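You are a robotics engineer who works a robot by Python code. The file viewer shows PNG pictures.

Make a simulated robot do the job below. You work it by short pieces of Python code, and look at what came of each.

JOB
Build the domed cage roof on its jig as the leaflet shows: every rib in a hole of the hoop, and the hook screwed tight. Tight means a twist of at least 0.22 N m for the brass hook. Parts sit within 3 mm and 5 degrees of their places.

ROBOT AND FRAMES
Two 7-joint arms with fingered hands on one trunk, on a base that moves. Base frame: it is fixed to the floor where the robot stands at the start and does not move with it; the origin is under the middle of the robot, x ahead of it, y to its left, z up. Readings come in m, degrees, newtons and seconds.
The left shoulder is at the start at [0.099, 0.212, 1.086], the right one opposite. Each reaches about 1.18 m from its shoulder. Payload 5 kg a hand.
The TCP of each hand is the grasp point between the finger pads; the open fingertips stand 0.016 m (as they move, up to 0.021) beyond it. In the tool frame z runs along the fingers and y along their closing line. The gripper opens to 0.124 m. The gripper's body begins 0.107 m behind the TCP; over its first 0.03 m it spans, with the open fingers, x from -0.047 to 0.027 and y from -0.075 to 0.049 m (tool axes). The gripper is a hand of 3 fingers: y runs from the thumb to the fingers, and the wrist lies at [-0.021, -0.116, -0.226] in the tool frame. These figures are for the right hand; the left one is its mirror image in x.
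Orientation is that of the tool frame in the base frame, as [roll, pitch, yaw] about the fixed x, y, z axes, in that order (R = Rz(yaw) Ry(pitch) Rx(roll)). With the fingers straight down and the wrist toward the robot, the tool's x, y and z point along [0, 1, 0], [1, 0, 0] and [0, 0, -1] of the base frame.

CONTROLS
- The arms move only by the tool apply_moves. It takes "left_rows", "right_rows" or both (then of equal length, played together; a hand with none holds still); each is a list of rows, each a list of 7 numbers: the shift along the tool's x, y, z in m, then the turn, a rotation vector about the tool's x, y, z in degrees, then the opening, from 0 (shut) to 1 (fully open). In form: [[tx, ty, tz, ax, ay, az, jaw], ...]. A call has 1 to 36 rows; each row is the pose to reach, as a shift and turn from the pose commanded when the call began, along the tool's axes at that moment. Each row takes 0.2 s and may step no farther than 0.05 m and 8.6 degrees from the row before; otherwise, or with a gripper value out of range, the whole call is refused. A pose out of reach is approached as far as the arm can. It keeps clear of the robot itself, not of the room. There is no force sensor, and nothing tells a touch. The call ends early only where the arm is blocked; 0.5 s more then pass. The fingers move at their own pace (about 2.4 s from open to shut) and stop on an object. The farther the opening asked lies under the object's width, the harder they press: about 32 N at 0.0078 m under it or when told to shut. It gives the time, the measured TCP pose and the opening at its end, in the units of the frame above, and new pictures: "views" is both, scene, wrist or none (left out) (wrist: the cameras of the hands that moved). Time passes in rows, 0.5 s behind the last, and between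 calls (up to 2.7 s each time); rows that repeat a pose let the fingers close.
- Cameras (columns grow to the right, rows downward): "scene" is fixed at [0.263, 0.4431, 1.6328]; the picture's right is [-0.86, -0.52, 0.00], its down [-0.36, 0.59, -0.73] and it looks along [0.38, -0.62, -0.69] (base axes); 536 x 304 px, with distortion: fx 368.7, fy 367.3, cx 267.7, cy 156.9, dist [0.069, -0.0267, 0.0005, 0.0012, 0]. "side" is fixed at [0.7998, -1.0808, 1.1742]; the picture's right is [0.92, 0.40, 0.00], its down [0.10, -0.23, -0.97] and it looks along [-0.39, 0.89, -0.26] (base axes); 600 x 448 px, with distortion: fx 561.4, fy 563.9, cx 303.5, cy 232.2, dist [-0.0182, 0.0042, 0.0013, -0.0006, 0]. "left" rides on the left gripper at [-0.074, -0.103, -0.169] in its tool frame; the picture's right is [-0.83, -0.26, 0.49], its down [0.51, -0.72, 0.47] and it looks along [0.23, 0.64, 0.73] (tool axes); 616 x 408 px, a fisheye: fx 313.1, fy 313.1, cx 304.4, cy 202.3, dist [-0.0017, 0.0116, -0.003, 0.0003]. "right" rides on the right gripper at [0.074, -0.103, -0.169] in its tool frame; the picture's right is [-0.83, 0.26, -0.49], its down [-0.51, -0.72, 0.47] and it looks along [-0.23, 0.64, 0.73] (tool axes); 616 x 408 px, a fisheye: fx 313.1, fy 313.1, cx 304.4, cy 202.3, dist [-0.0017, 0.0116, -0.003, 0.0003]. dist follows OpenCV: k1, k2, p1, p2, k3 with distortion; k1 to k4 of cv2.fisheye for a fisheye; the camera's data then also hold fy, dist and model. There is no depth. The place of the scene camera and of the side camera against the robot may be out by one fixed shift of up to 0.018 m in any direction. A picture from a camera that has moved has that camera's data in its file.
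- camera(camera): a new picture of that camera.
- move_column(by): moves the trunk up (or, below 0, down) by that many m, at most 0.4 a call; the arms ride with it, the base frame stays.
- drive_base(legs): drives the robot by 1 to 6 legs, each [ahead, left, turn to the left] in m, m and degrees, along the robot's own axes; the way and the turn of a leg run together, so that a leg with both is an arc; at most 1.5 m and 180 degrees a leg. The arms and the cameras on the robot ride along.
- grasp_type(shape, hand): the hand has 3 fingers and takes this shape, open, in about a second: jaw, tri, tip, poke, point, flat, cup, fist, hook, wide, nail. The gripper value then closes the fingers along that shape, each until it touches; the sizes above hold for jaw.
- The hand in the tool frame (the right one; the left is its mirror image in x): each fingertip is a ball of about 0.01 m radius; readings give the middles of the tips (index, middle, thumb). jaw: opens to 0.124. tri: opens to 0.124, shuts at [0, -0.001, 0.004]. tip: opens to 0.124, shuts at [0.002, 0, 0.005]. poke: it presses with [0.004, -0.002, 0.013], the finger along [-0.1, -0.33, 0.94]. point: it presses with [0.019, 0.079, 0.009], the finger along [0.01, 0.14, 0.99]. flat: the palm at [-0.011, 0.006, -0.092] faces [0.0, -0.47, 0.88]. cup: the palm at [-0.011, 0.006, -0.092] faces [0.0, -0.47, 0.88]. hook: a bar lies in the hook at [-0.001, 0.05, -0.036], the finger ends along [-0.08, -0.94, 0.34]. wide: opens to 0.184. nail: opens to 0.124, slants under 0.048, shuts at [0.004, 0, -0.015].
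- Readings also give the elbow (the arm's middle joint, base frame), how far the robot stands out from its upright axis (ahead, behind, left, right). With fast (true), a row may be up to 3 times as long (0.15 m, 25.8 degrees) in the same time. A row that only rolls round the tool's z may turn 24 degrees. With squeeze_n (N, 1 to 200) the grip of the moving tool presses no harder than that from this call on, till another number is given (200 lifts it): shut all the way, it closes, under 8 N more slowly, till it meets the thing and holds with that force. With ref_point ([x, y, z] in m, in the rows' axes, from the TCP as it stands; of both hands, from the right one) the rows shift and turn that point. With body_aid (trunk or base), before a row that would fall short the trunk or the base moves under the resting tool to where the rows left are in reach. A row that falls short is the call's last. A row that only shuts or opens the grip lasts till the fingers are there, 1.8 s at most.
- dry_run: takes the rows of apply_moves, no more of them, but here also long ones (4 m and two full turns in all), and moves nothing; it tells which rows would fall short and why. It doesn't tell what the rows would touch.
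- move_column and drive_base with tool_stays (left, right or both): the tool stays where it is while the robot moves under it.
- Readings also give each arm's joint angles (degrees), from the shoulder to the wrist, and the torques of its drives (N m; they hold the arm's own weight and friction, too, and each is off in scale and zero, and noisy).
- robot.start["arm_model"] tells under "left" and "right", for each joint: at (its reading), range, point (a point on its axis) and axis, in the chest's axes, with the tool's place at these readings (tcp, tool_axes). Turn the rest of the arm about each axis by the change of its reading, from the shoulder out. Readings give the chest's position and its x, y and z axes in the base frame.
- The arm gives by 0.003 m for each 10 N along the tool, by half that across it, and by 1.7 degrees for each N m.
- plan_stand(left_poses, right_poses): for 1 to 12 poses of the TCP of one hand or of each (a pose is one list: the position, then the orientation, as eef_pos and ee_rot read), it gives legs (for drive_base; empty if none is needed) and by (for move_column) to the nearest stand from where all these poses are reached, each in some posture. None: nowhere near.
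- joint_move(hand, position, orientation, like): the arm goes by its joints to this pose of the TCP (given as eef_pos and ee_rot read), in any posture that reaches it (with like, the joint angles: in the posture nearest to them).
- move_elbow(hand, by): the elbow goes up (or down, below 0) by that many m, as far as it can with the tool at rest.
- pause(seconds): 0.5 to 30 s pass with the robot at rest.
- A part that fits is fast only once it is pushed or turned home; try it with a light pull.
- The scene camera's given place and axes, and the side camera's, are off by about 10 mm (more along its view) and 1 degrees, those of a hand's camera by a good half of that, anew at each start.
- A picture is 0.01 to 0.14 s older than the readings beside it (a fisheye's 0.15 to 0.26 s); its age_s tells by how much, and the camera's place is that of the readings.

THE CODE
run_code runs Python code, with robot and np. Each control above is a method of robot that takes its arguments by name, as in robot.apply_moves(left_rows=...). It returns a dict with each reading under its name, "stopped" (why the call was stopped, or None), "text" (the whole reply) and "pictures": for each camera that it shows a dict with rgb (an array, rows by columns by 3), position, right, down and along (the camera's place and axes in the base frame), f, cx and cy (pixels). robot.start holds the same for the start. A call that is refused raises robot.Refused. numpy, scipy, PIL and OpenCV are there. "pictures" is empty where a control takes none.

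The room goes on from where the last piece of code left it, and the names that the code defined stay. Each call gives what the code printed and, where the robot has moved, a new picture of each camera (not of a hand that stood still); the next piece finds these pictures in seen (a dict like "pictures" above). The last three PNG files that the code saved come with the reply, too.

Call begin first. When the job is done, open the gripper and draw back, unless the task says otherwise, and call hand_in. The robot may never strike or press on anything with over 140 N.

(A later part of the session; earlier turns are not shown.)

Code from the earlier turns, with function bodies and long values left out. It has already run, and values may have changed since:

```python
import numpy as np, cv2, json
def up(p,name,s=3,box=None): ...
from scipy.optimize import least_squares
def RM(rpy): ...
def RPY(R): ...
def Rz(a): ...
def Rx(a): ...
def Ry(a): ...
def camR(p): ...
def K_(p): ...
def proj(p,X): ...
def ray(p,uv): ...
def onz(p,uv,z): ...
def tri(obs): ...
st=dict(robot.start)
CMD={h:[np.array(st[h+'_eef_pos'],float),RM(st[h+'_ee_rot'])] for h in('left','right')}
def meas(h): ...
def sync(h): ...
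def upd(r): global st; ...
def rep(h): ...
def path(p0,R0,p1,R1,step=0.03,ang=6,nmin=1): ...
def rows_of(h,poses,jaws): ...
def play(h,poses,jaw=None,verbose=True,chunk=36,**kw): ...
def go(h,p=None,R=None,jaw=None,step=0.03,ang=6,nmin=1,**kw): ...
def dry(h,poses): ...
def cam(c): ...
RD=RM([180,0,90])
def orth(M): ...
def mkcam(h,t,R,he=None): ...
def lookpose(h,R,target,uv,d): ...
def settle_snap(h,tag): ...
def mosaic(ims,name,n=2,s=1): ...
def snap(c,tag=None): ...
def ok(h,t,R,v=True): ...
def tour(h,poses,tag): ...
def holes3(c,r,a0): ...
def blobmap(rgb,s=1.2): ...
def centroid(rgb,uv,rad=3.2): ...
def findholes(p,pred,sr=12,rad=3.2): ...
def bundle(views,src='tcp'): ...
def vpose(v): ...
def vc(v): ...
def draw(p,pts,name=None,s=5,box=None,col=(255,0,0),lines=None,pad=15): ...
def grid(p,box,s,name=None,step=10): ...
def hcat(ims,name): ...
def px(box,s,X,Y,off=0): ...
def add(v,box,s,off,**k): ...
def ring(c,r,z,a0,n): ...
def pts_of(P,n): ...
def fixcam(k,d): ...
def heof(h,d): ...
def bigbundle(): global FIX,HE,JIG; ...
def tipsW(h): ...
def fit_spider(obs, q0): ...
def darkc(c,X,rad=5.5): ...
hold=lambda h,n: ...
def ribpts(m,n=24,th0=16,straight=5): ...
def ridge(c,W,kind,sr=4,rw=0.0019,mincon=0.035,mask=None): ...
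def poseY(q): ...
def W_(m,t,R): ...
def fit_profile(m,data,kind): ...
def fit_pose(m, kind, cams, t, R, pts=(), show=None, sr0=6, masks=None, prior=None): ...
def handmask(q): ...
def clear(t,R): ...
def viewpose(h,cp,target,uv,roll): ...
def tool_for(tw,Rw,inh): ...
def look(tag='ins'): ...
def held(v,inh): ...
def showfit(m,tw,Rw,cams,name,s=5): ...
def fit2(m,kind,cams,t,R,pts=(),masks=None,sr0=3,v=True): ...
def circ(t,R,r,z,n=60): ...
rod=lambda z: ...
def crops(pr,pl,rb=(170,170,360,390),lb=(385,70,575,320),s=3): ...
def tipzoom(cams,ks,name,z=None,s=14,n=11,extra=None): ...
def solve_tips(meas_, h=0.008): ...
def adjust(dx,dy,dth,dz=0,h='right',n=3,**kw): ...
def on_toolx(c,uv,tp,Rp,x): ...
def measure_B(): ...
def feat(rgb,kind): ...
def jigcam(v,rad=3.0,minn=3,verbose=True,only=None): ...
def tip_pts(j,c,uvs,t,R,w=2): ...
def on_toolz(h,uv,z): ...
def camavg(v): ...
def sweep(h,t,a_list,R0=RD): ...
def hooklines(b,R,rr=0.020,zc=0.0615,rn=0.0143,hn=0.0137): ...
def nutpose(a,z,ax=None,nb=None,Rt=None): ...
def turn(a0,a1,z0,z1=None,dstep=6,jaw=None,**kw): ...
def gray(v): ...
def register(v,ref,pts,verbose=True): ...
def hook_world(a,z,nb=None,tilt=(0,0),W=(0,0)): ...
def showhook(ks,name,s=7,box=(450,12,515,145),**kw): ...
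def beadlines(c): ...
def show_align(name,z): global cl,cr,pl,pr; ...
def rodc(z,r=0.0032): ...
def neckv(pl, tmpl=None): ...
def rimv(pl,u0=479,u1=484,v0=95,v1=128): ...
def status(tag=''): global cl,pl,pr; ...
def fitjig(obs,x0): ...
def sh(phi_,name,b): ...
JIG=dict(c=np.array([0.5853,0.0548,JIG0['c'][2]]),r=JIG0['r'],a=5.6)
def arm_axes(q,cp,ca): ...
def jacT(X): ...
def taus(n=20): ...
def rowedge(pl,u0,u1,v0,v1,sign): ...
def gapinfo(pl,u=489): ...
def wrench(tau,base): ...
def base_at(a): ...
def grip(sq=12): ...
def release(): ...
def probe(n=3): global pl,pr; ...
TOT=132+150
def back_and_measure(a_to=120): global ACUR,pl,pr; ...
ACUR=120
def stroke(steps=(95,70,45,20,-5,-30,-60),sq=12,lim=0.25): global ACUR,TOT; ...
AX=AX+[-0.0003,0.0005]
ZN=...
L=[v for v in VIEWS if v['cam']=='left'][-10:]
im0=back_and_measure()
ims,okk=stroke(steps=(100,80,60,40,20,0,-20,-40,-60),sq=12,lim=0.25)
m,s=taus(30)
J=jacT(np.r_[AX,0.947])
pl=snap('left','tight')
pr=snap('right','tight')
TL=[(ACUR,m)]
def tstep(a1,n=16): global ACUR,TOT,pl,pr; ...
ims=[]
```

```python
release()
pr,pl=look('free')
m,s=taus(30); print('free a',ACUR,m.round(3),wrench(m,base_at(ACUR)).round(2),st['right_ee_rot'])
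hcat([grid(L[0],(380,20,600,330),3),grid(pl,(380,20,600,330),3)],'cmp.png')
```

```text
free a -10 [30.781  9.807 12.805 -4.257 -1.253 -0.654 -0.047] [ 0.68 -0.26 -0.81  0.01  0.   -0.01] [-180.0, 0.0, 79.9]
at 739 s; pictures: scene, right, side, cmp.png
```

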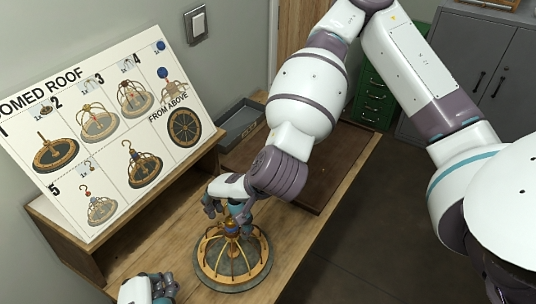

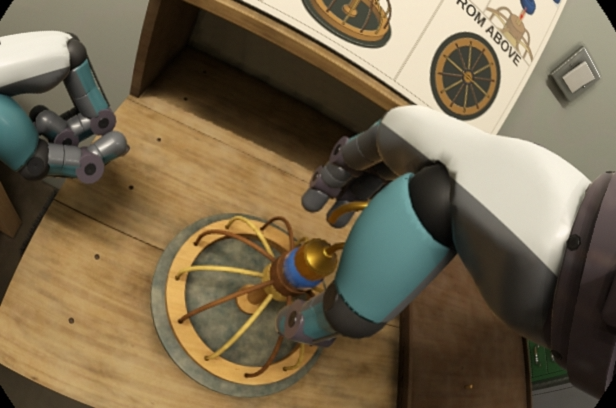

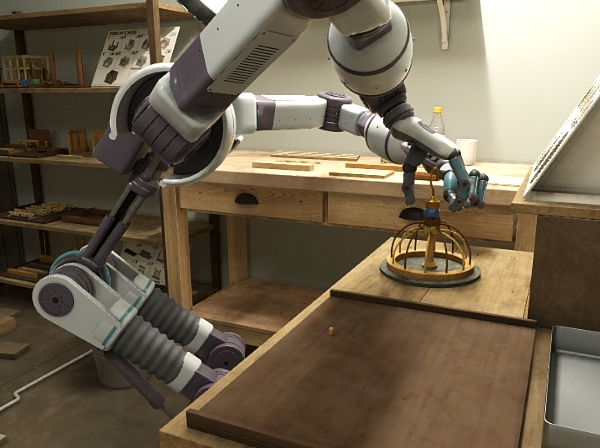

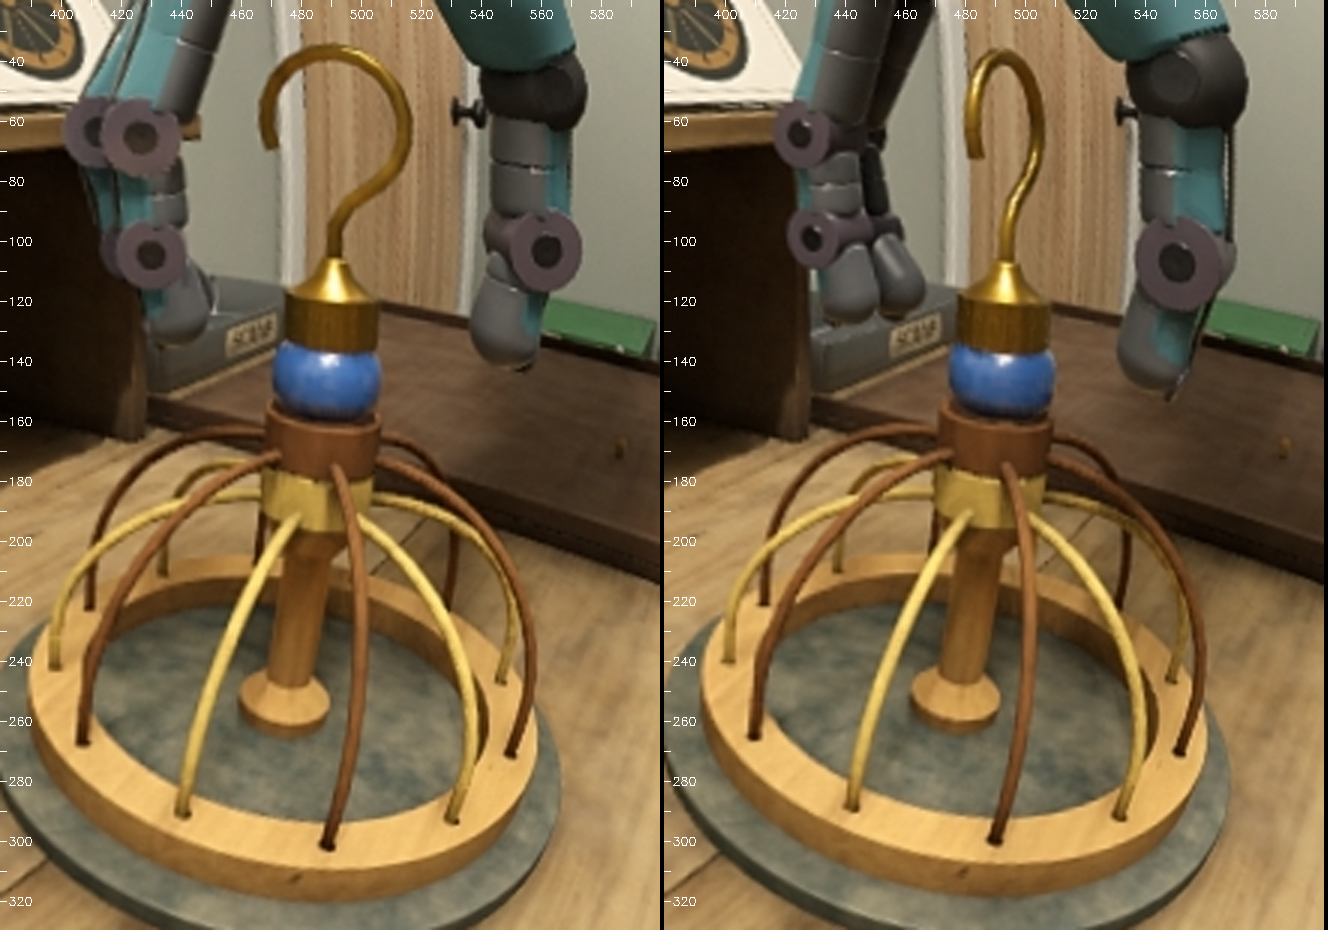

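```python
def jigshift(v0,v1,c=(0.5853,0.0548),ang=5.6):
    c0=vc(v0); H=holes3([c[0],c[1],JIG['c'][2]],JIG['r'],ang)
    P=np.r_[H,[[c[0],c[1],0.9],[c[0],c[1],0.93],[c[0],c[1],0.82]]]
    q0=proj(c0,P).astype(np.float32)
    q1,stt,_=cv2.calcOpticalFlowPyrLK(gray(v0).astype(np.uint8),gray(v1).astype(np.uint8),q0,None,winSize=(13,13),maxLevel=1)
    def f(x):
        Q=(P-[c[0],c[1],0])@Rz(x[2]).T+[c[0]+x[0],c[1]+x[1],0]
        return (proj(c0,Q)-q1).ravel()
    s=least_squares(f,[0,0,0],loss='cauchy',f_scale=0.3,x_scale=[1e-3,1e-3,1]); print('shift mm',(s.x[:2]*1000).round(2),'deg',s.x[2].round(2),'med res',np.median(np.abs(s.fun)).round(2)); return s.x
print(type(L[0]), 'pose' in L[0])
REFJ=L[0]
x=jigshift(REFJ,pl)
# right camera: compare with view at the same a in the stroke before (a=-10 not there) -> use left only
AX0=AX.copy(); AX=AX0+x[:2]; print(AX)
turn(ACUR,30,ZN,dstep=5,verbose=False); ACUR=30
B2={}
for a1 in (20,15,10,5,0,-5,-10,-15,-20,-30,-40):
    turn(ACUR,a1,ZN-0.0003,dstep=2.5,verbose=False); ACUR=a1
    m,s=taus(24); B2[a1]=m; print(a1,m.round(2),wrench(m,base_at(a1)).round(2),round(st['right_ee_rot'][2]-RPY(CMD['right'][1])[2],2))
```

```text
<class 'dict'> False
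shift mm [-1.28 -3.45] deg -1.16 med res 0.14
[0.5838 0.0517]
20 [28.01 13.72 13.79 -3.94 -1.24 -0.04 -0.04] [ 0.22  0.48 -0.74 -0.09 -0.09 -0.08] -0.3
15 [27.89 12.89 13.53 -3.76 -1.25 -0.14 -0.06] [ 0.46  0.38 -1.48 -0.05 -0.09 -0.04] -0.2
10 [28.68 12.5  13.37 -4.   -1.32 -0.21 -0.06] [ 0.61  0.44 -1.11 -0.05 -0.07 -0.04] -0.3
5 [29.04 11.67 13.26 -4.16 -1.31 -0.36 -0.04] [ 0.73  0.15 -1.04 -0.03 -0.03 -0.05] -0.3
0 [29.64 11.35 13.   -4.17 -1.3  -0.43 -0.03] [ 0.59  0.19 -0.93 -0.03 -0.02 -0.06] -0.1
-5 [30.26 10.72 12.89 -4.47 -1.3  -0.52 -0.06] [ 0.83  0.09 -0.89 -0.03  0.01 -0.02] -0.1
-10 [30.71 10.09 13.02 -4.47 -1.29 -0.65 -0.04] [ 0.78  0.01 -0.74 -0.03  0.   -0.03] 0.0
-15 [31.16  9.53 13.   -4.65 -1.26 -0.69 -0.07] [ 0.85  0.09 -0.85 -0.03  0.03  0.01] 0.0
-20 [31.66  8.96 12.41 -4.5  -1.21 -0.78 -0.08] [ 0.94 -0.13 -1.4  -0.01  0.03  0.03] 0.1
-30 [32.8   7.8  12.65 -4.4  -1.13 -0.95 -0.04] [ 0.48 -0.08 -0.92 -0.    0.01 -0.01] -0.1
-40 [33.72  7.3  12.49 -4.49 -1.   -1.03 -0.01] [ 0.59  0.02 -1.18 -0.04 -0.01 -0.04] 0.2
at 885 s; pictures: scene, right, side
```

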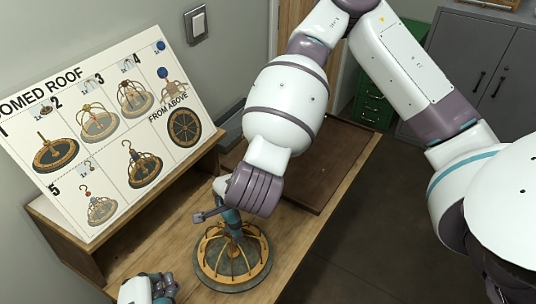

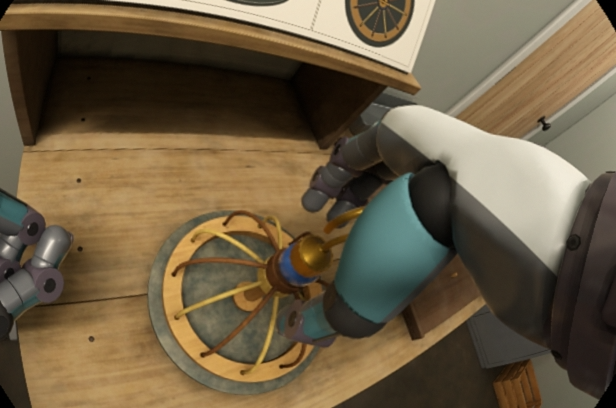

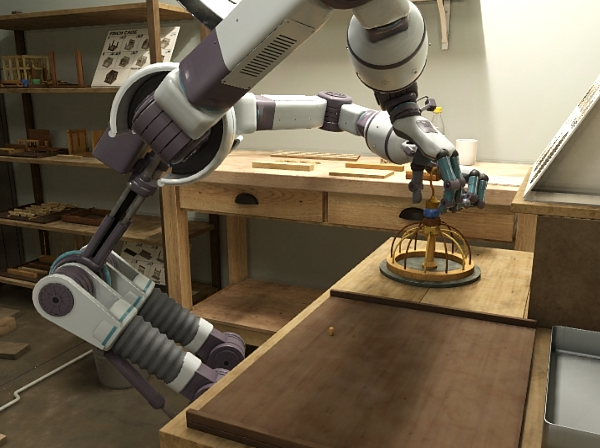

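```python
def base2(a):
    ks=sorted(B2); M=np.array([B2[k] for k in ks]); return np.array([np.polyval(np.polyfit(ks,M[:,i],3),a) for i in range(7)])
def hookw(p):
    im=p['rgb'].astype(float); row=im[58:65,460:525].mean(0); b=(row[:,0]-row[:,2])/(row.sum(1)+1)  # brass is more saturated
    b=np.clip(b-0.33,0,None); idx=np.where(b>0)[0]
    if len(idx)<2: return None
    grp=np.split(idx,np.where(np.diff(idx)>1)[0]+1); return [round(460+(g*b[g]).sum()/b[g].sum(),1) for g in grp if len(g)>1]
def tstep(a1,n=20):
    global ACUR,TOT,pl,pr
    if a1!=ACUR: turn(ACUR,a1,ZN-0.0003,dstep=2.5,verbose=False)
    ACUR=a1
    m,s=taus(n); w=wrench(m,base2(ACUR)); TL.append((ACUR,m))
    pr,pl=snap('right','tight'),snap('left','tight')
    print('a',ACUR,'F',w[:3].round(1),'M',w[3:].round(2),'yaw lag',round(st['right_ee_rot'][2]-RPY(CMD['right'][1])[2],2),'gap',st['right_finger_gap'],st['right_fingertips'],'hook',hookw(pl))
    x=jigshift(REFJ,pl)
    return w,x,np.vstack([grid(pl,(455,20,530,160),4),grid(pr,(280,190,355,285),4),grid(pl,(455,270,530,325),4)])
turn(ACUR,25,ZN,dstep=6,verbose=False); turn(25,20,ZN-0.0003,dstep=2.5,verbose=False); ACUR=20
grip(14); play('right',hold('right',2),jaw=0.0,squeeze_n=20,verbose=False); play('right',hold('right',2),jaw=0.0,squeeze_n=26,verbose=False)
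ims=[]; xs=None
for a1 in (20,15,10,5):
    w,x,im=tstep(a1); ims.append(im)
    if xs is None: xs=x
    if abs(w[5])>0.42 or np.hypot(w[0],w[1])>8 or np.hypot(*(x-xs)[:2])>0.002 or abs((x-xs)[2])>1.5: print('halt'); break
hcat(ims,'t2.png')
```

```text
a 20 F [-1.9 -0.1 -0.5] M [ 0.04  0.02 -0.01] yaw lag -0.6 gap 0.0169 [[0.0117, 0.0166, 0.004], [-0.013, 0.0191, 0.0047], [0.0009, -0.019, 0.0031]] hook [np.float64(483.3), np.float64(503.9)]
shift mm [-1.34 -3.64] deg -1.0 med res 0.13
a 15 F [-1.  -3.2  0.1] M [ 0.06  0.07 -0.09] yaw lag 0.0 gap 0.0161 [[0.0129, 0.0158, 0.0033], [-0.013, 0.0191, 0.0046], [0.0003, -0.0192, 0.0031]] hook [np.float64(483.0), np.float64(504.3)]
shift mm [-1.14 -3.89] deg -1.08 med res 0.13
a 10 F [-0.3 -0.1 -0.2] M [ 0.01  0.04 -0.24] yaw lag 0.4 gap 0.0163 [[0.0131, 0.0161, 0.004], [-0.013, 0.0191, 0.0046], [0.0001, -0.0184, 0.0023]] hook [np.float64(482.4), np.float64(504.4)]
shift mm [-1.26 -3.5 ] deg -1.19 med res 0.12
a 5 F [ 0.4 -5.  -0.1] M [0.05 0.03 0.13] yaw lag -0.3 gap 0.0169 [[0.0118, 0.0108, 0.0027], [-0.014, 0.0196, 0.0051], [0.0029, -0.0138, 0.0022]] hook [np.float64(485.5), np.float64(506.4)]
shift mm [-1.92 -9.08] deg 0.41 med res 0.19
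halt
at 939 s; pictures: scene, right, side, t2.png
```

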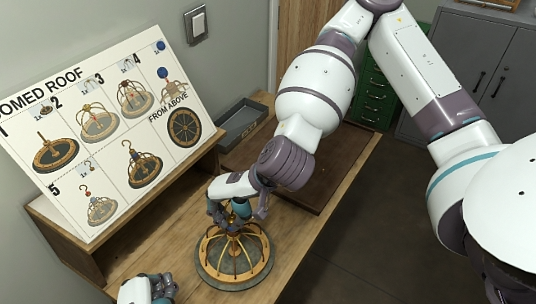

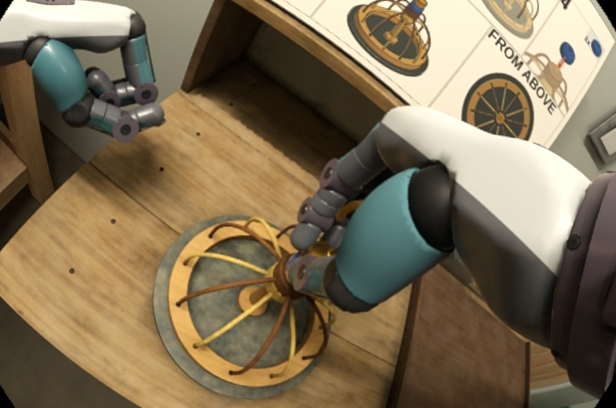

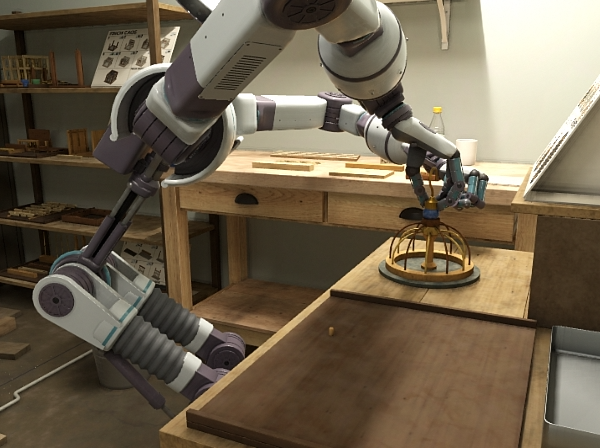

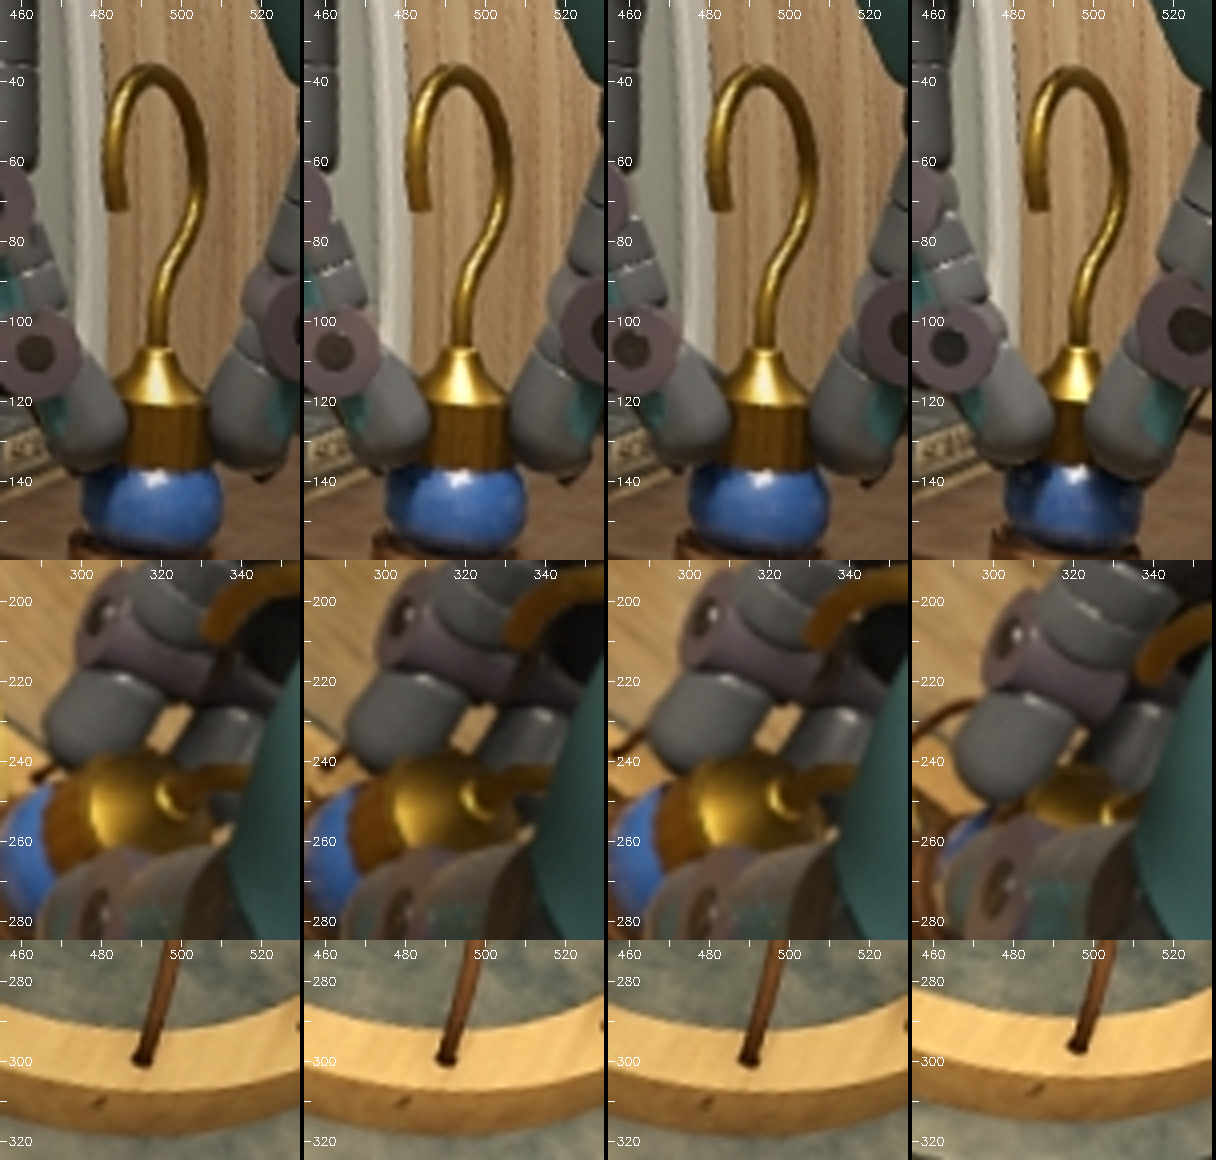

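```python
release()
pr,pl=look('free'); x=jigshift(REFJ,pl); AX=AX0+x[:2]; print('AX',AX)
turn(ACUR,ACUR,ZN) if False else None
t,R=nutpose(ACUR,ZN); go('right',t,R,verbose=False)
t,R=nutpose(ACUR,ZN+0.064); go('right',t,R,step=0.012,verbose=False); print(st['stopped'],st['right_eef_pos'])
pr,pl=look('ring')
def ringpts(c,az,R=0.0185,a0=-25,a1=215,n=25):
    th=np.radians(np.linspace(a0,a1,n)); d=np.array([np.cos(np.radians(az)),np.sin(np.radians(az)),0])
    return np.array(c)+R*np.cos(th)[:,None]*d+R*np.sin(th)[:,None]*np.array([0,0,1.0])
def ov(v,P,box,s):
    im=grid(v,box,s); q=proj(vc(v),P)
    for u in q: cv2.circle(im,(int((u[0]-box[0]+0.5)*s),int((u[1]-box[1]+0.5)*s)),2,(255,0,0),-1)
    return im
P=np.r_[ringpts([*AX,1.001],85),[[*AX,z] for z in (0.9365,0.95,0.96,0.97)]]
hcat([ov(pl,P,(440,10,560,170),5),ov(pr,P,(250,200,370,360),5)],'ring.png')
```

```text
shift mm [ -2.47 -10.09] deg 1.21 med res 0.49
AX [0.5826 0.0451]
None [0.5811, 0.0433, 1.0148]
at 946 s; pictures: scene, right, side, ring.png
```

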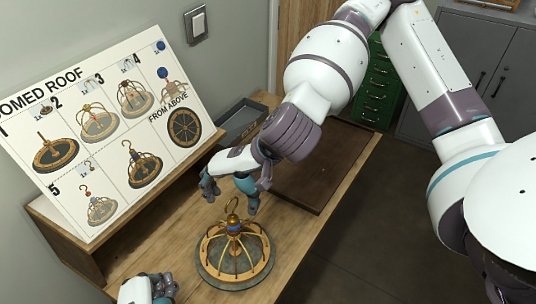

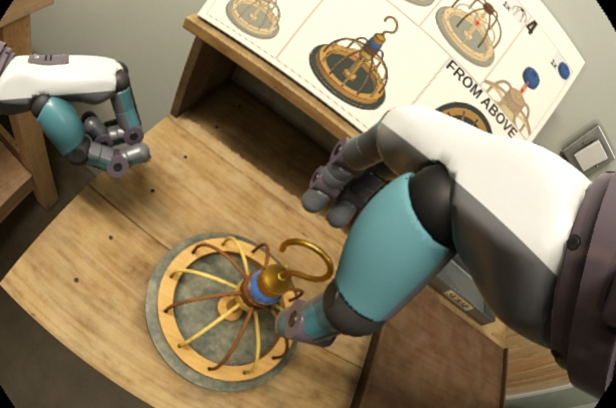

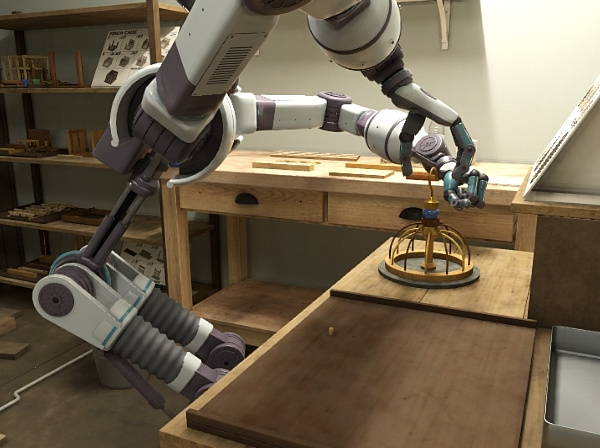

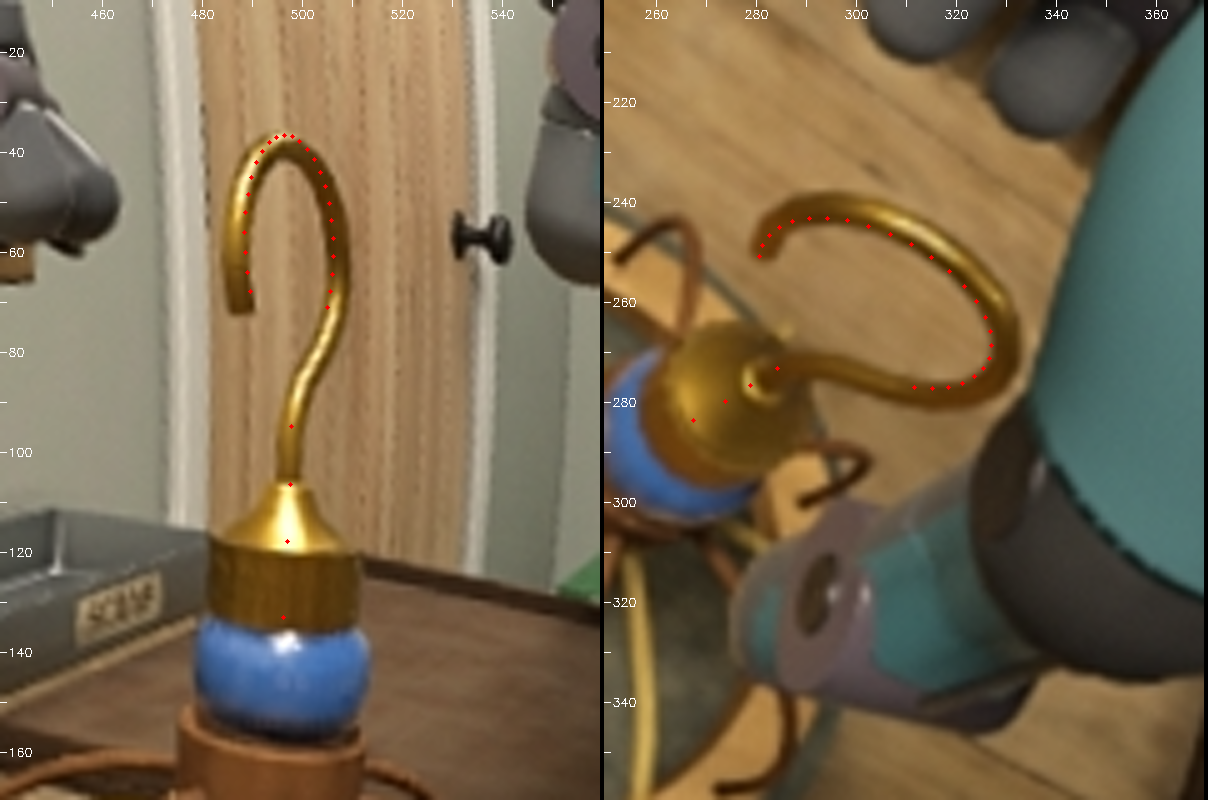

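```python
uL=np.array([(238,305),(233,250),(240,185),(260,152),(287,144),(312,162),(332,215),(337,270),(331,310)])/5+[440,10]-0.5
uR=(np.array([(765,250),(772,222),(815,206),(870,214),(930,243),(985,290),(1006,340),(985,385),(935,395)])-[604,0])/5+[250,200]-0.5
def f(x):
    P=ringpts(x[:3],x[3],x[4],-45,230,600); r=[]
    for v,U in((pl,uL),(pr,uR)):
        q=proj(vc(v),P); r+= [np.linalg.norm(q-u,axis=1).min() for u in U]
    return np.array(r)
s=least_squares(f,[*AX,1.001,83,0.0195],x_scale=[1e-3,1e-3,1e-3,1,1e-3],diff_step=None); print(s.x.round(4),s.fun.round(2))
RING=s.x.copy()
CB=np.array([-0.0063,0.0,0.004])   # tool point that goes on the hook axis
ZR=RING[2]+0.007
def ringpose(a,z=None):
    R=Rz(a)@RD; return np.r_[AXR,ZR if z is None else z]-R@CB,R
AXR=(AX+RING[:2])/2; print(AXR,ZR)
for a in (-20,-35,-50,-65,-80): print(a,ok('right',*ringpose(a)))
```

```text
[ 0.5844  0.0434  0.9992 82.5757  0.0199] [0.22 0.55 0.39 0.99 0.8  0.19 0.33 0.5  0.31 0.53 0.85 0.63 0.38 0.19 0.59 0.22 0.23 0.43]
[0.5835 0.0443] 1.0062242749322956
-20 True
-35 True
-50 True
-65 True
-80 True
at 946 s; pictures: scene, side
```

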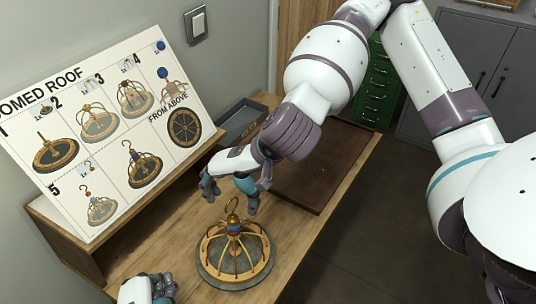

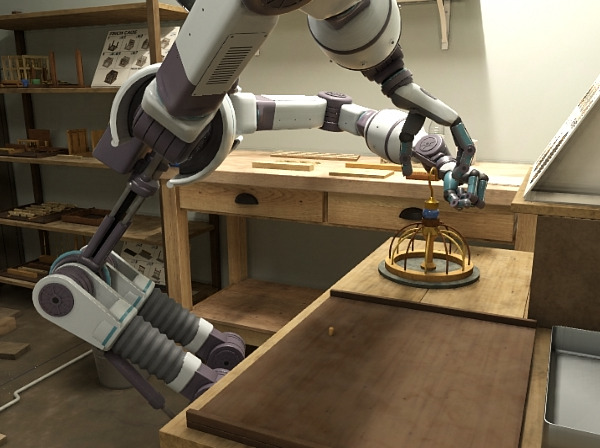

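```python
def rturn(a1,dstep=2.5,jaw=None,**kw):
    global ACUR
    n=max(1,int(np.ceil(abs(a1-ACUR)/dstep))); ps=[ringpose(ACUR+(a1-ACUR)*i/n) for i in range(1,n+1)]
    r=play('right',ps,jaw,verbose=False,**kw); ACUR=a1
    if st['stopped']: print('stopped',st['stopped'])
go('right',*ringpose(ACUR),step=0.005,verbose=False)
rturn(-20,5)
B3={};Y3={}
for a1 in range(-25,-81,-5):
    rturn(a1); m,s=taus(14); B3[a1]=m; Y3[a1]=st['right_ee_rot'][2]-RPY(CMD['right'][1])[2]; print(a1,m.round(2),round(Y3[a1],2),st['right_joint angles'],st['chest position'])
rturn(-17,5); rturn(-22)
play('right',hold('right',6),jaw=[0.5,0.4,0.3,0.22,0.17,0.135],squeeze_n=30,verbose=False)
pr,pl=look('ring'); print(st['right_finger_gap'],st['right_fingertips'],st['right_joint angles'])
x=jigshift(REFJ,pl)
hcat([grid(pl,(440,0,560,170),5),grid(pr,(250,190,370,340),5)],'ring.png')
```

```text
-25 [30.65  9.75 12.25 -6.14 -1.19 -0.75  0.  ] 0.0 [-5.4, 137.8, 53.2, 130.0, 86.8, -90.5, 126.2] [0.0178, 0.0079, 1.116]
-30 [31.26  9.18 12.37 -6.21 -1.2  -0.83 -0.03] 0.1 [-5.5, 139.2, 52.9, 128.9, 89.0, -92.1, 130.3] [0.0178, 0.0079, 1.116]
-35 [31.62  8.65 12.43 -5.97 -1.11 -0.87 -0.03] 0.1 [-5.7, 140.6, 52.6, 127.8, 91.3, -93.4, 134.5] [0.0178, 0.0079, 1.116]
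-40 [32.41  8.28 12.44 -6.05 -1.09 -0.92 -0.02] -0.2 [-5.9, 142.1, 52.3, 126.1, 94.2, -94.9, 138.3] [0.0178, 0.0079, 1.116]
-45 [32.85  7.31 12.11 -6.4  -1.02 -0.98 -0.08] -0.2 [-6.6, 143.0, 52.4, 124.8, 96.4, -96.6, 142.3] [0.0178, 0.0075, 1.1167]
-50 [33.45  7.21 11.97 -5.86 -0.98 -1.08 -0.04] -0.2 [-6.8, 144.2, 52.1, 123.5, 99.0, -97.6, 146.2] [0.0178, 0.0075, 1.1167]
-55 [33.75  6.88 12.05 -6.13 -0.88 -1.11 -0.06] 0.0 [-6.9, 145.1, 51.6, 122.0, 101.4, -98.5, 149.6] [0.0178, 0.0075, 1.1167]
-60 [34.55  6.78 12.11 -6.11 -0.78 -1.16 -0.04] 0.1 [-7.4, 145.8, 51.6, 120.6, 103.9, -99.8, 153.4] [0.0172, 0.0086, 1.1151]
-65 [34.5   6.43 11.73 -6.25 -0.76 -1.18 -0.1 ] 0.1 [-7.5, 146.7, 51.1, 119.1, 106.6, -100.5, 156.9] [0.0172, 0.0086, 1.1151]
-70 [35.19  6.69 11.89 -6.09 -0.72 -1.23 -0.04] -0.2 [-8.8, 146.9, 51.8, 117.4, 109.1, -102.5, 160.8] [0.0172, 0.0085, 1.1155]
-75 [35.93  6.25 12.35 -5.97 -0.58 -1.27 -0.03] 0.1 [-10.0, 146.8, 52.6, 116.0, 111.1, -104.1, 164.5] [0.017, 0.0072, 1.1173]
-80 [36.31  6.17 12.41 -6.13 -0.57 -1.3  -0.02] 0.0 [-11.0, 146.7, 53.4, 114.5, 113.3, -105.5, 168.6] [0.0177, 0.0085, 1.1151]
0.0154 [[0.0119, 0.017, 0.0052], [-0.012, 0.0171, 0.0044], [0.0003, -0.0192, 0.004]] [-8.6, 135.6, 56.8, 130.7, 84.4, -92.4, 123.8]
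shift mm [ -2.62 -10.16] deg 1.14 med res 0.41
at 1052 s; pictures: scene, right, side, ring.png
```

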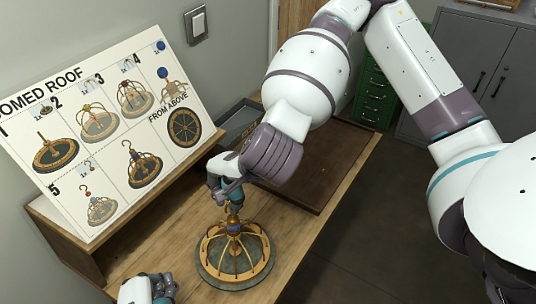

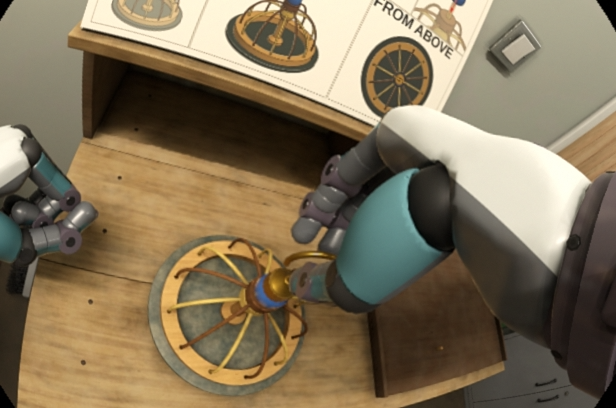

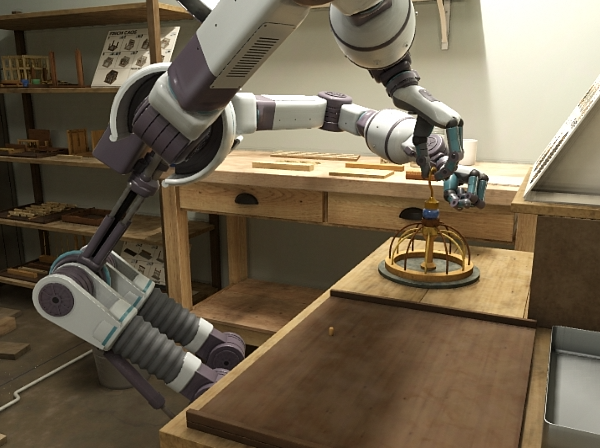

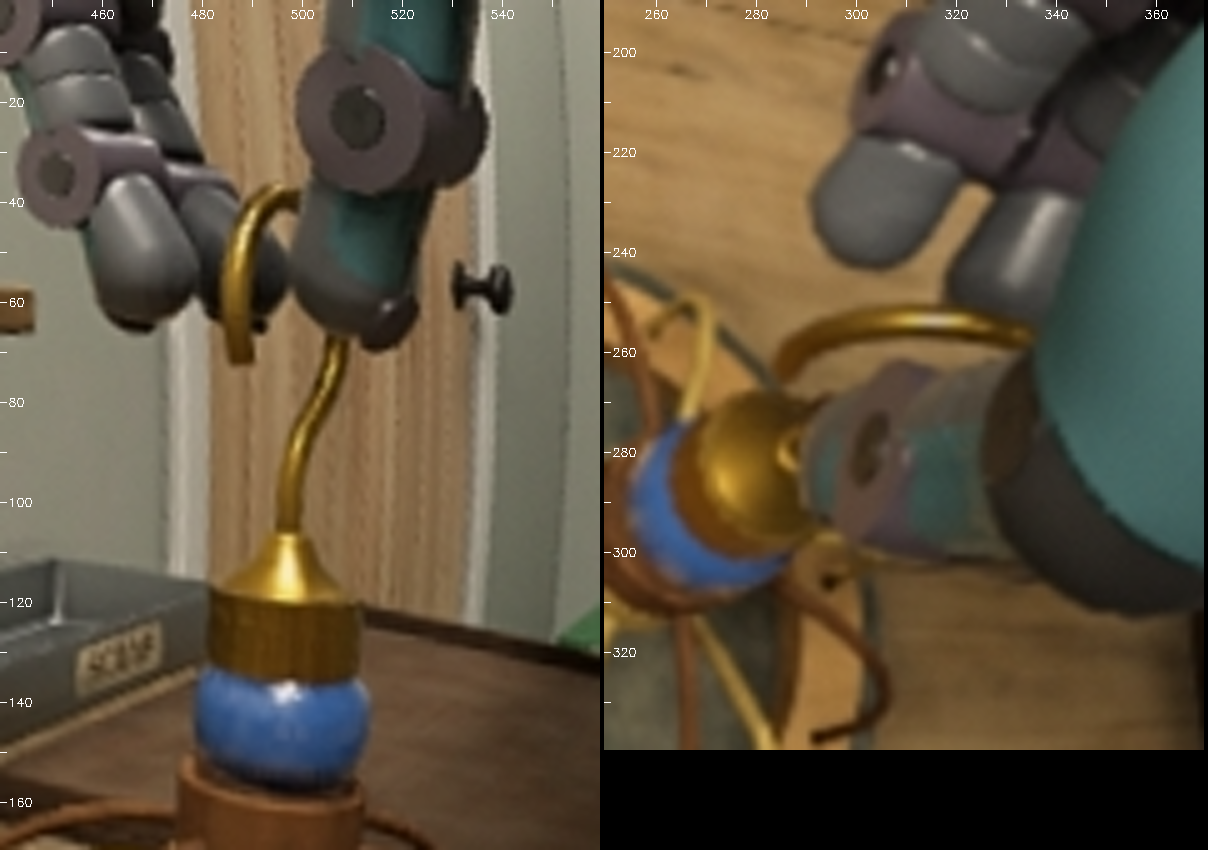

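```python
CB=np.array([-0.006,-0.001,0.004])
def base3(a):
    ks=sorted(B3); M=np.array([B3[k] for k in ks]); return np.array([np.polyval(np.polyfit(ks,M[:,i],2),a) for i in range(7)])
def wrench3(tau,base):
    J=jacT(np.r_[AXR,ZR]); sig=np.array([0.4,0.4,0.4,0.4,0.06,0.06,0.025]); pri=np.array([30,30,30,0.06,0.06,2.0])
    A=np.r_[J/sig[:,None],np.diag(1/pri)]; return np.linalg.lstsq(A,np.r_[(tau-base)/sig,np.zeros(6)],rcond=None)[0]
REFJ2=pl; RL2=[]
def rstep(a1,n=16):
    global pl,pr
    if a1!=ACUR: rturn(a1)
    m,s=taus(n); w=wrench3(m,base3(ACUR)); RL2.append((ACUR,m,w))
    pr,pl=snap('right','tight'),snap('left','tight')
    print('a',ACUR,'d567',(m-base3(ACUR))[4:].round(2),'F',w[:3].round(1),'M',w[3:].round(2),'yaw lag',round(st['right_ee_rot'][2]-RPY(CMD['right'][1])[2],2),st['right_fingertips'])
    x=jigshift(REFJ2,pl,c=AX,ang=6.8)
    return w,x,np.vstack([grid(pl,(455,10,535,160),4),grid(pr,(270,210,350,305),4),grid(pl,(455,270,535,325),4)])
ims=[]
for a1 in (-30,-35,-40,-44,-48):
    w,x,im=rstep(a1); ims.append(im)
    if abs(w[5])>0.33 or np.hypot(w[0],w[1])>8 or np.hypot(*x[:2])>0.003 or abs(x[2])>2: print('halt'); break
hcat(ims,'t3.png')
```

```text
a -30 d567 [-0.03 -0.02 -0.03] F [-0.4 -0.   0.8] M [ 0.01 -0.02  0.04] yaw lag -0.3 [[0.0119, 0.017, 0.0052], [-0.012, 0.0171, 0.0044], [0.0003, -0.0192, 0.004]]
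shift mm [0.01 0.04] deg 0.01 med res 0.07
a -35 d567 [ 0.   -0.02 -0.03] F [-0.6  0.1  1. ] M [-0.   -0.02  0.04] yaw lag 0.0 [[0.0119, 0.017, 0.0052], [-0.012, 0.0171, 0.0044], [0.0003, -0.0192, 0.004]]
shift mm [0.01 0.02] deg 0.01 med res 0.05
a -40 d567 [-0.25  0.    0.09] F [0.4 0.6 1.3] M [-0.   -0.02 -0.05] yaw lag -0.1 [[0.0119, 0.017, 0.0052], [-0.012, 0.0171, 0.0044], [-0.0006, -0.0179, 0.004]]
shift mm [0.02 0.15] deg -0.02 med res 0.09
a -44 d567 [-0.61 -0.15  0.12] F [2.  0.1 1.4] M [ 0.   -0.01 -0.02] yaw lag 0.1 [[0.0119, 0.017, 0.0052], [-0.0119, 0.0184, 0.0046], [0.0003, -0.0187, 0.0039]]
shift mm [0.23 0.14] deg 0.01 med res 0.08
a -48 d567 [-0.43 -0.18  0.26] F [ 1.6 -0.   0.8] M [ 0.01 -0.03 -0.2 ] yaw lag 0.0 [[0.0119, 0.017, 0.0052], [-0.0117, 0.0179, 0.0043], [0.0003, -0.0202, 0.0037]]
shift mm [0.2  0.18] deg -0.12 med res 0.1
at 1097 s; pictures: scene, right, side, t3.png
```

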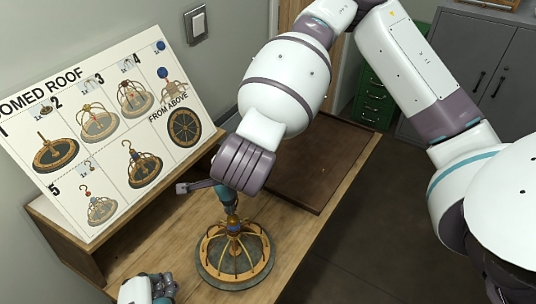

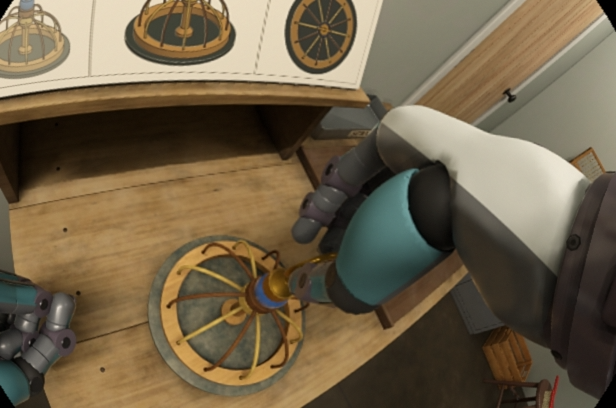

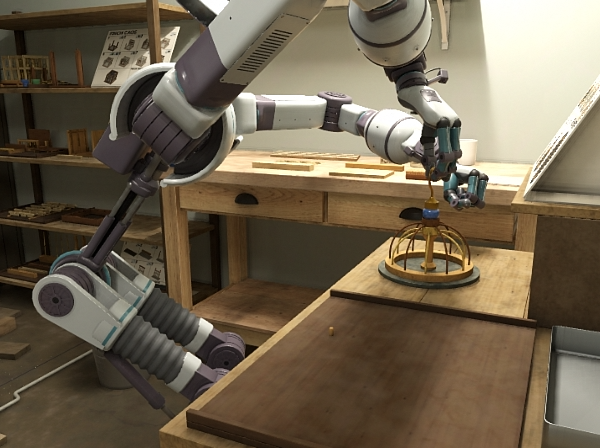

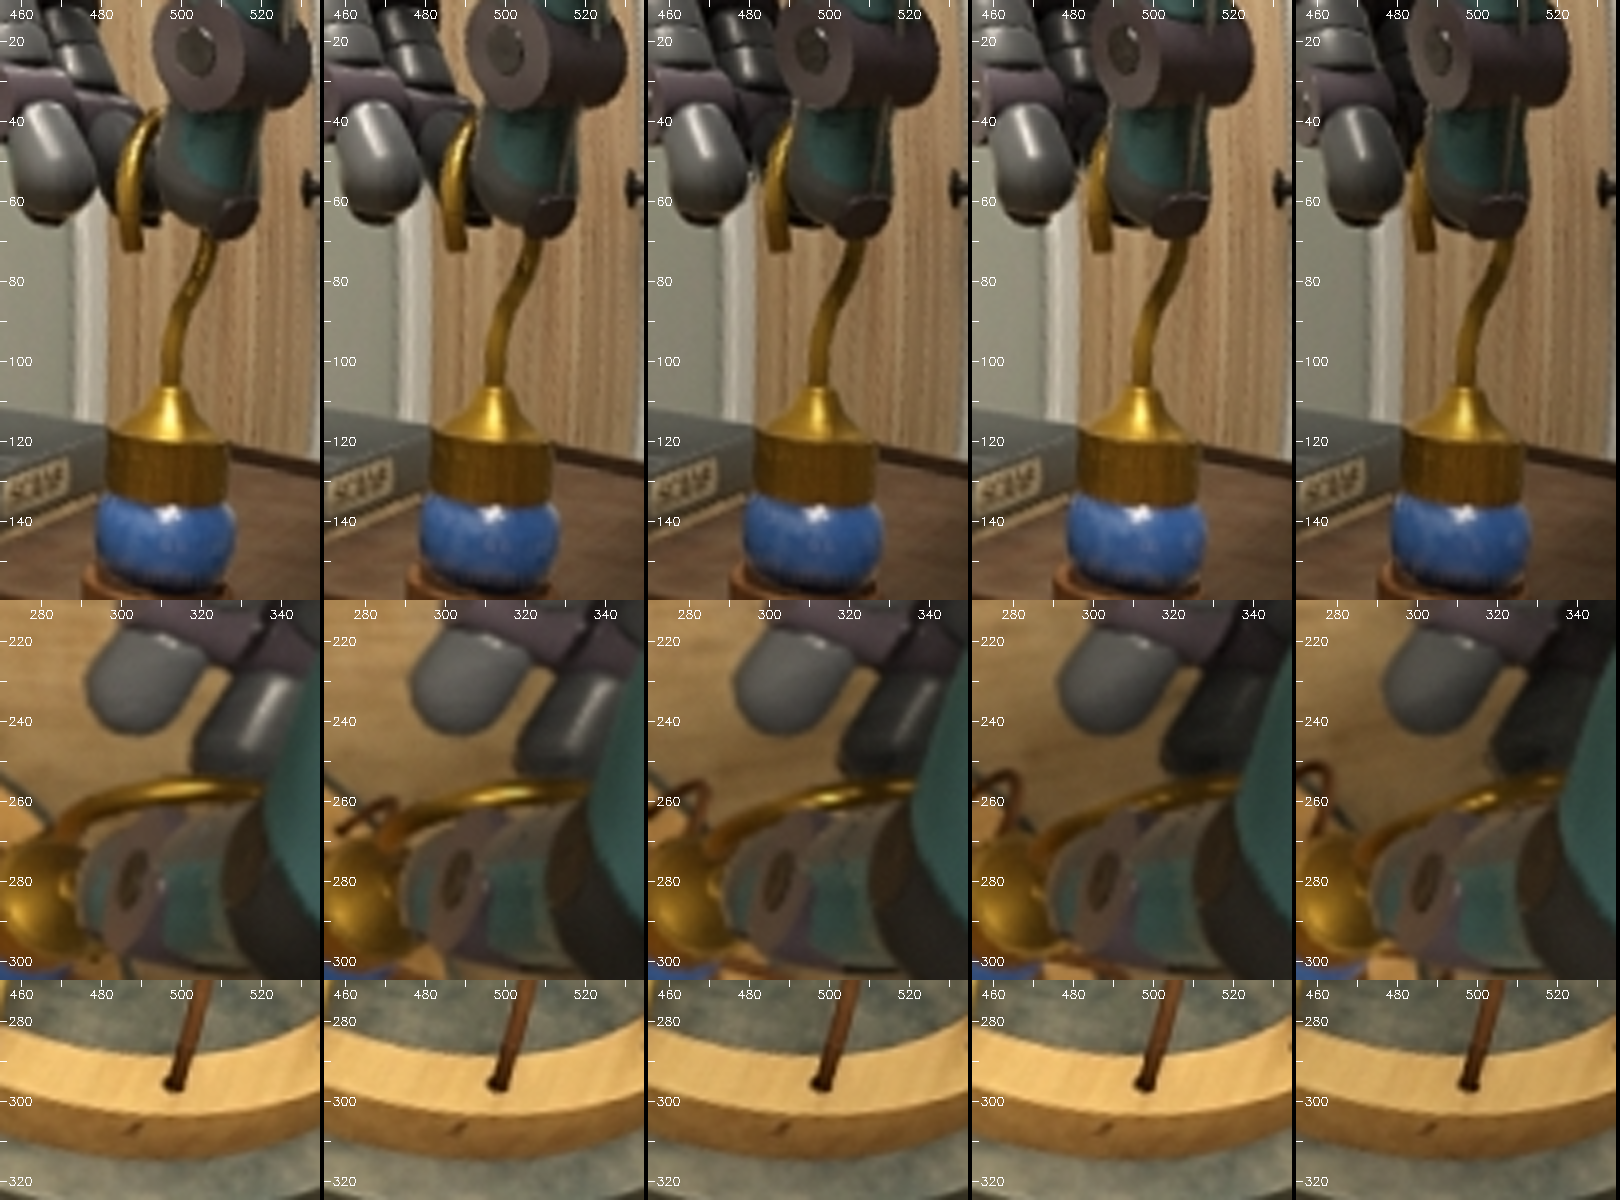

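```python
ims=[]
for a1 in (-52,-56,-60,-64):
    w,x,im=rstep(a1,20); ims.append(im)
    if abs(w[5])>0.35 or np.hypot(w[0],w[1])>8 or np.hypot(*x[:2])>0.003 or abs(x[2])>2: print('halt'); break
hcat(ims,'t3.png')
```

```text
a -52 d567 [-0.61 -0.01  0.32] F [2.1 1.  1.3] M [-0.   -0.02 -0.23] yaw lag 0.2 [[0.0119, 0.017, 0.0052], [-0.0138, 0.0183, 0.0054], [0.0002, -0.0199, 0.0037]]
shift mm [0.35 0.13] deg -0.13 med res 0.15
a -56 d567 [-0.48 -0.62  0.29] F [ 1.9 -1.4  2.1] M [ 0.01 -0.01 -0.25] yaw lag 0.2 [[0.0119, 0.017, 0.0052], [-0.0114, 0.0183, 0.0049], [0.0, -0.0192, 0.0046]]
shift mm [ 0.3  -0.04] deg -0.11 med res 0.12
a -60 d567 [-0.18 -0.39  0.23] F [ 1.  -1.1  0.6] M [-0.   -0.01 -0.23] yaw lag 0.4 [[0.0119, 0.017, 0.0052], [-0.0113, 0.0179, 0.0045], [-0.0002, -0.0198, 0.0042]]
shift mm [ 0.3  -0.08] deg -0.2 med res 0.2
a -64 d567 [-0.25 -0.09  0.21] F [ 1.2 -0.   0.5] M [ 0.01  0.01 -0.19] yaw lag -0.2 [[0.0119, 0.017, 0.0052], [-0.0122, 0.0179, 0.0049], [-0.0003, -0.0204, 0.003]]
shift mm [0.36 0.04] deg -0.14 med res 0.17
at 1141 s; pictures: scene, right, side, t3.png
```

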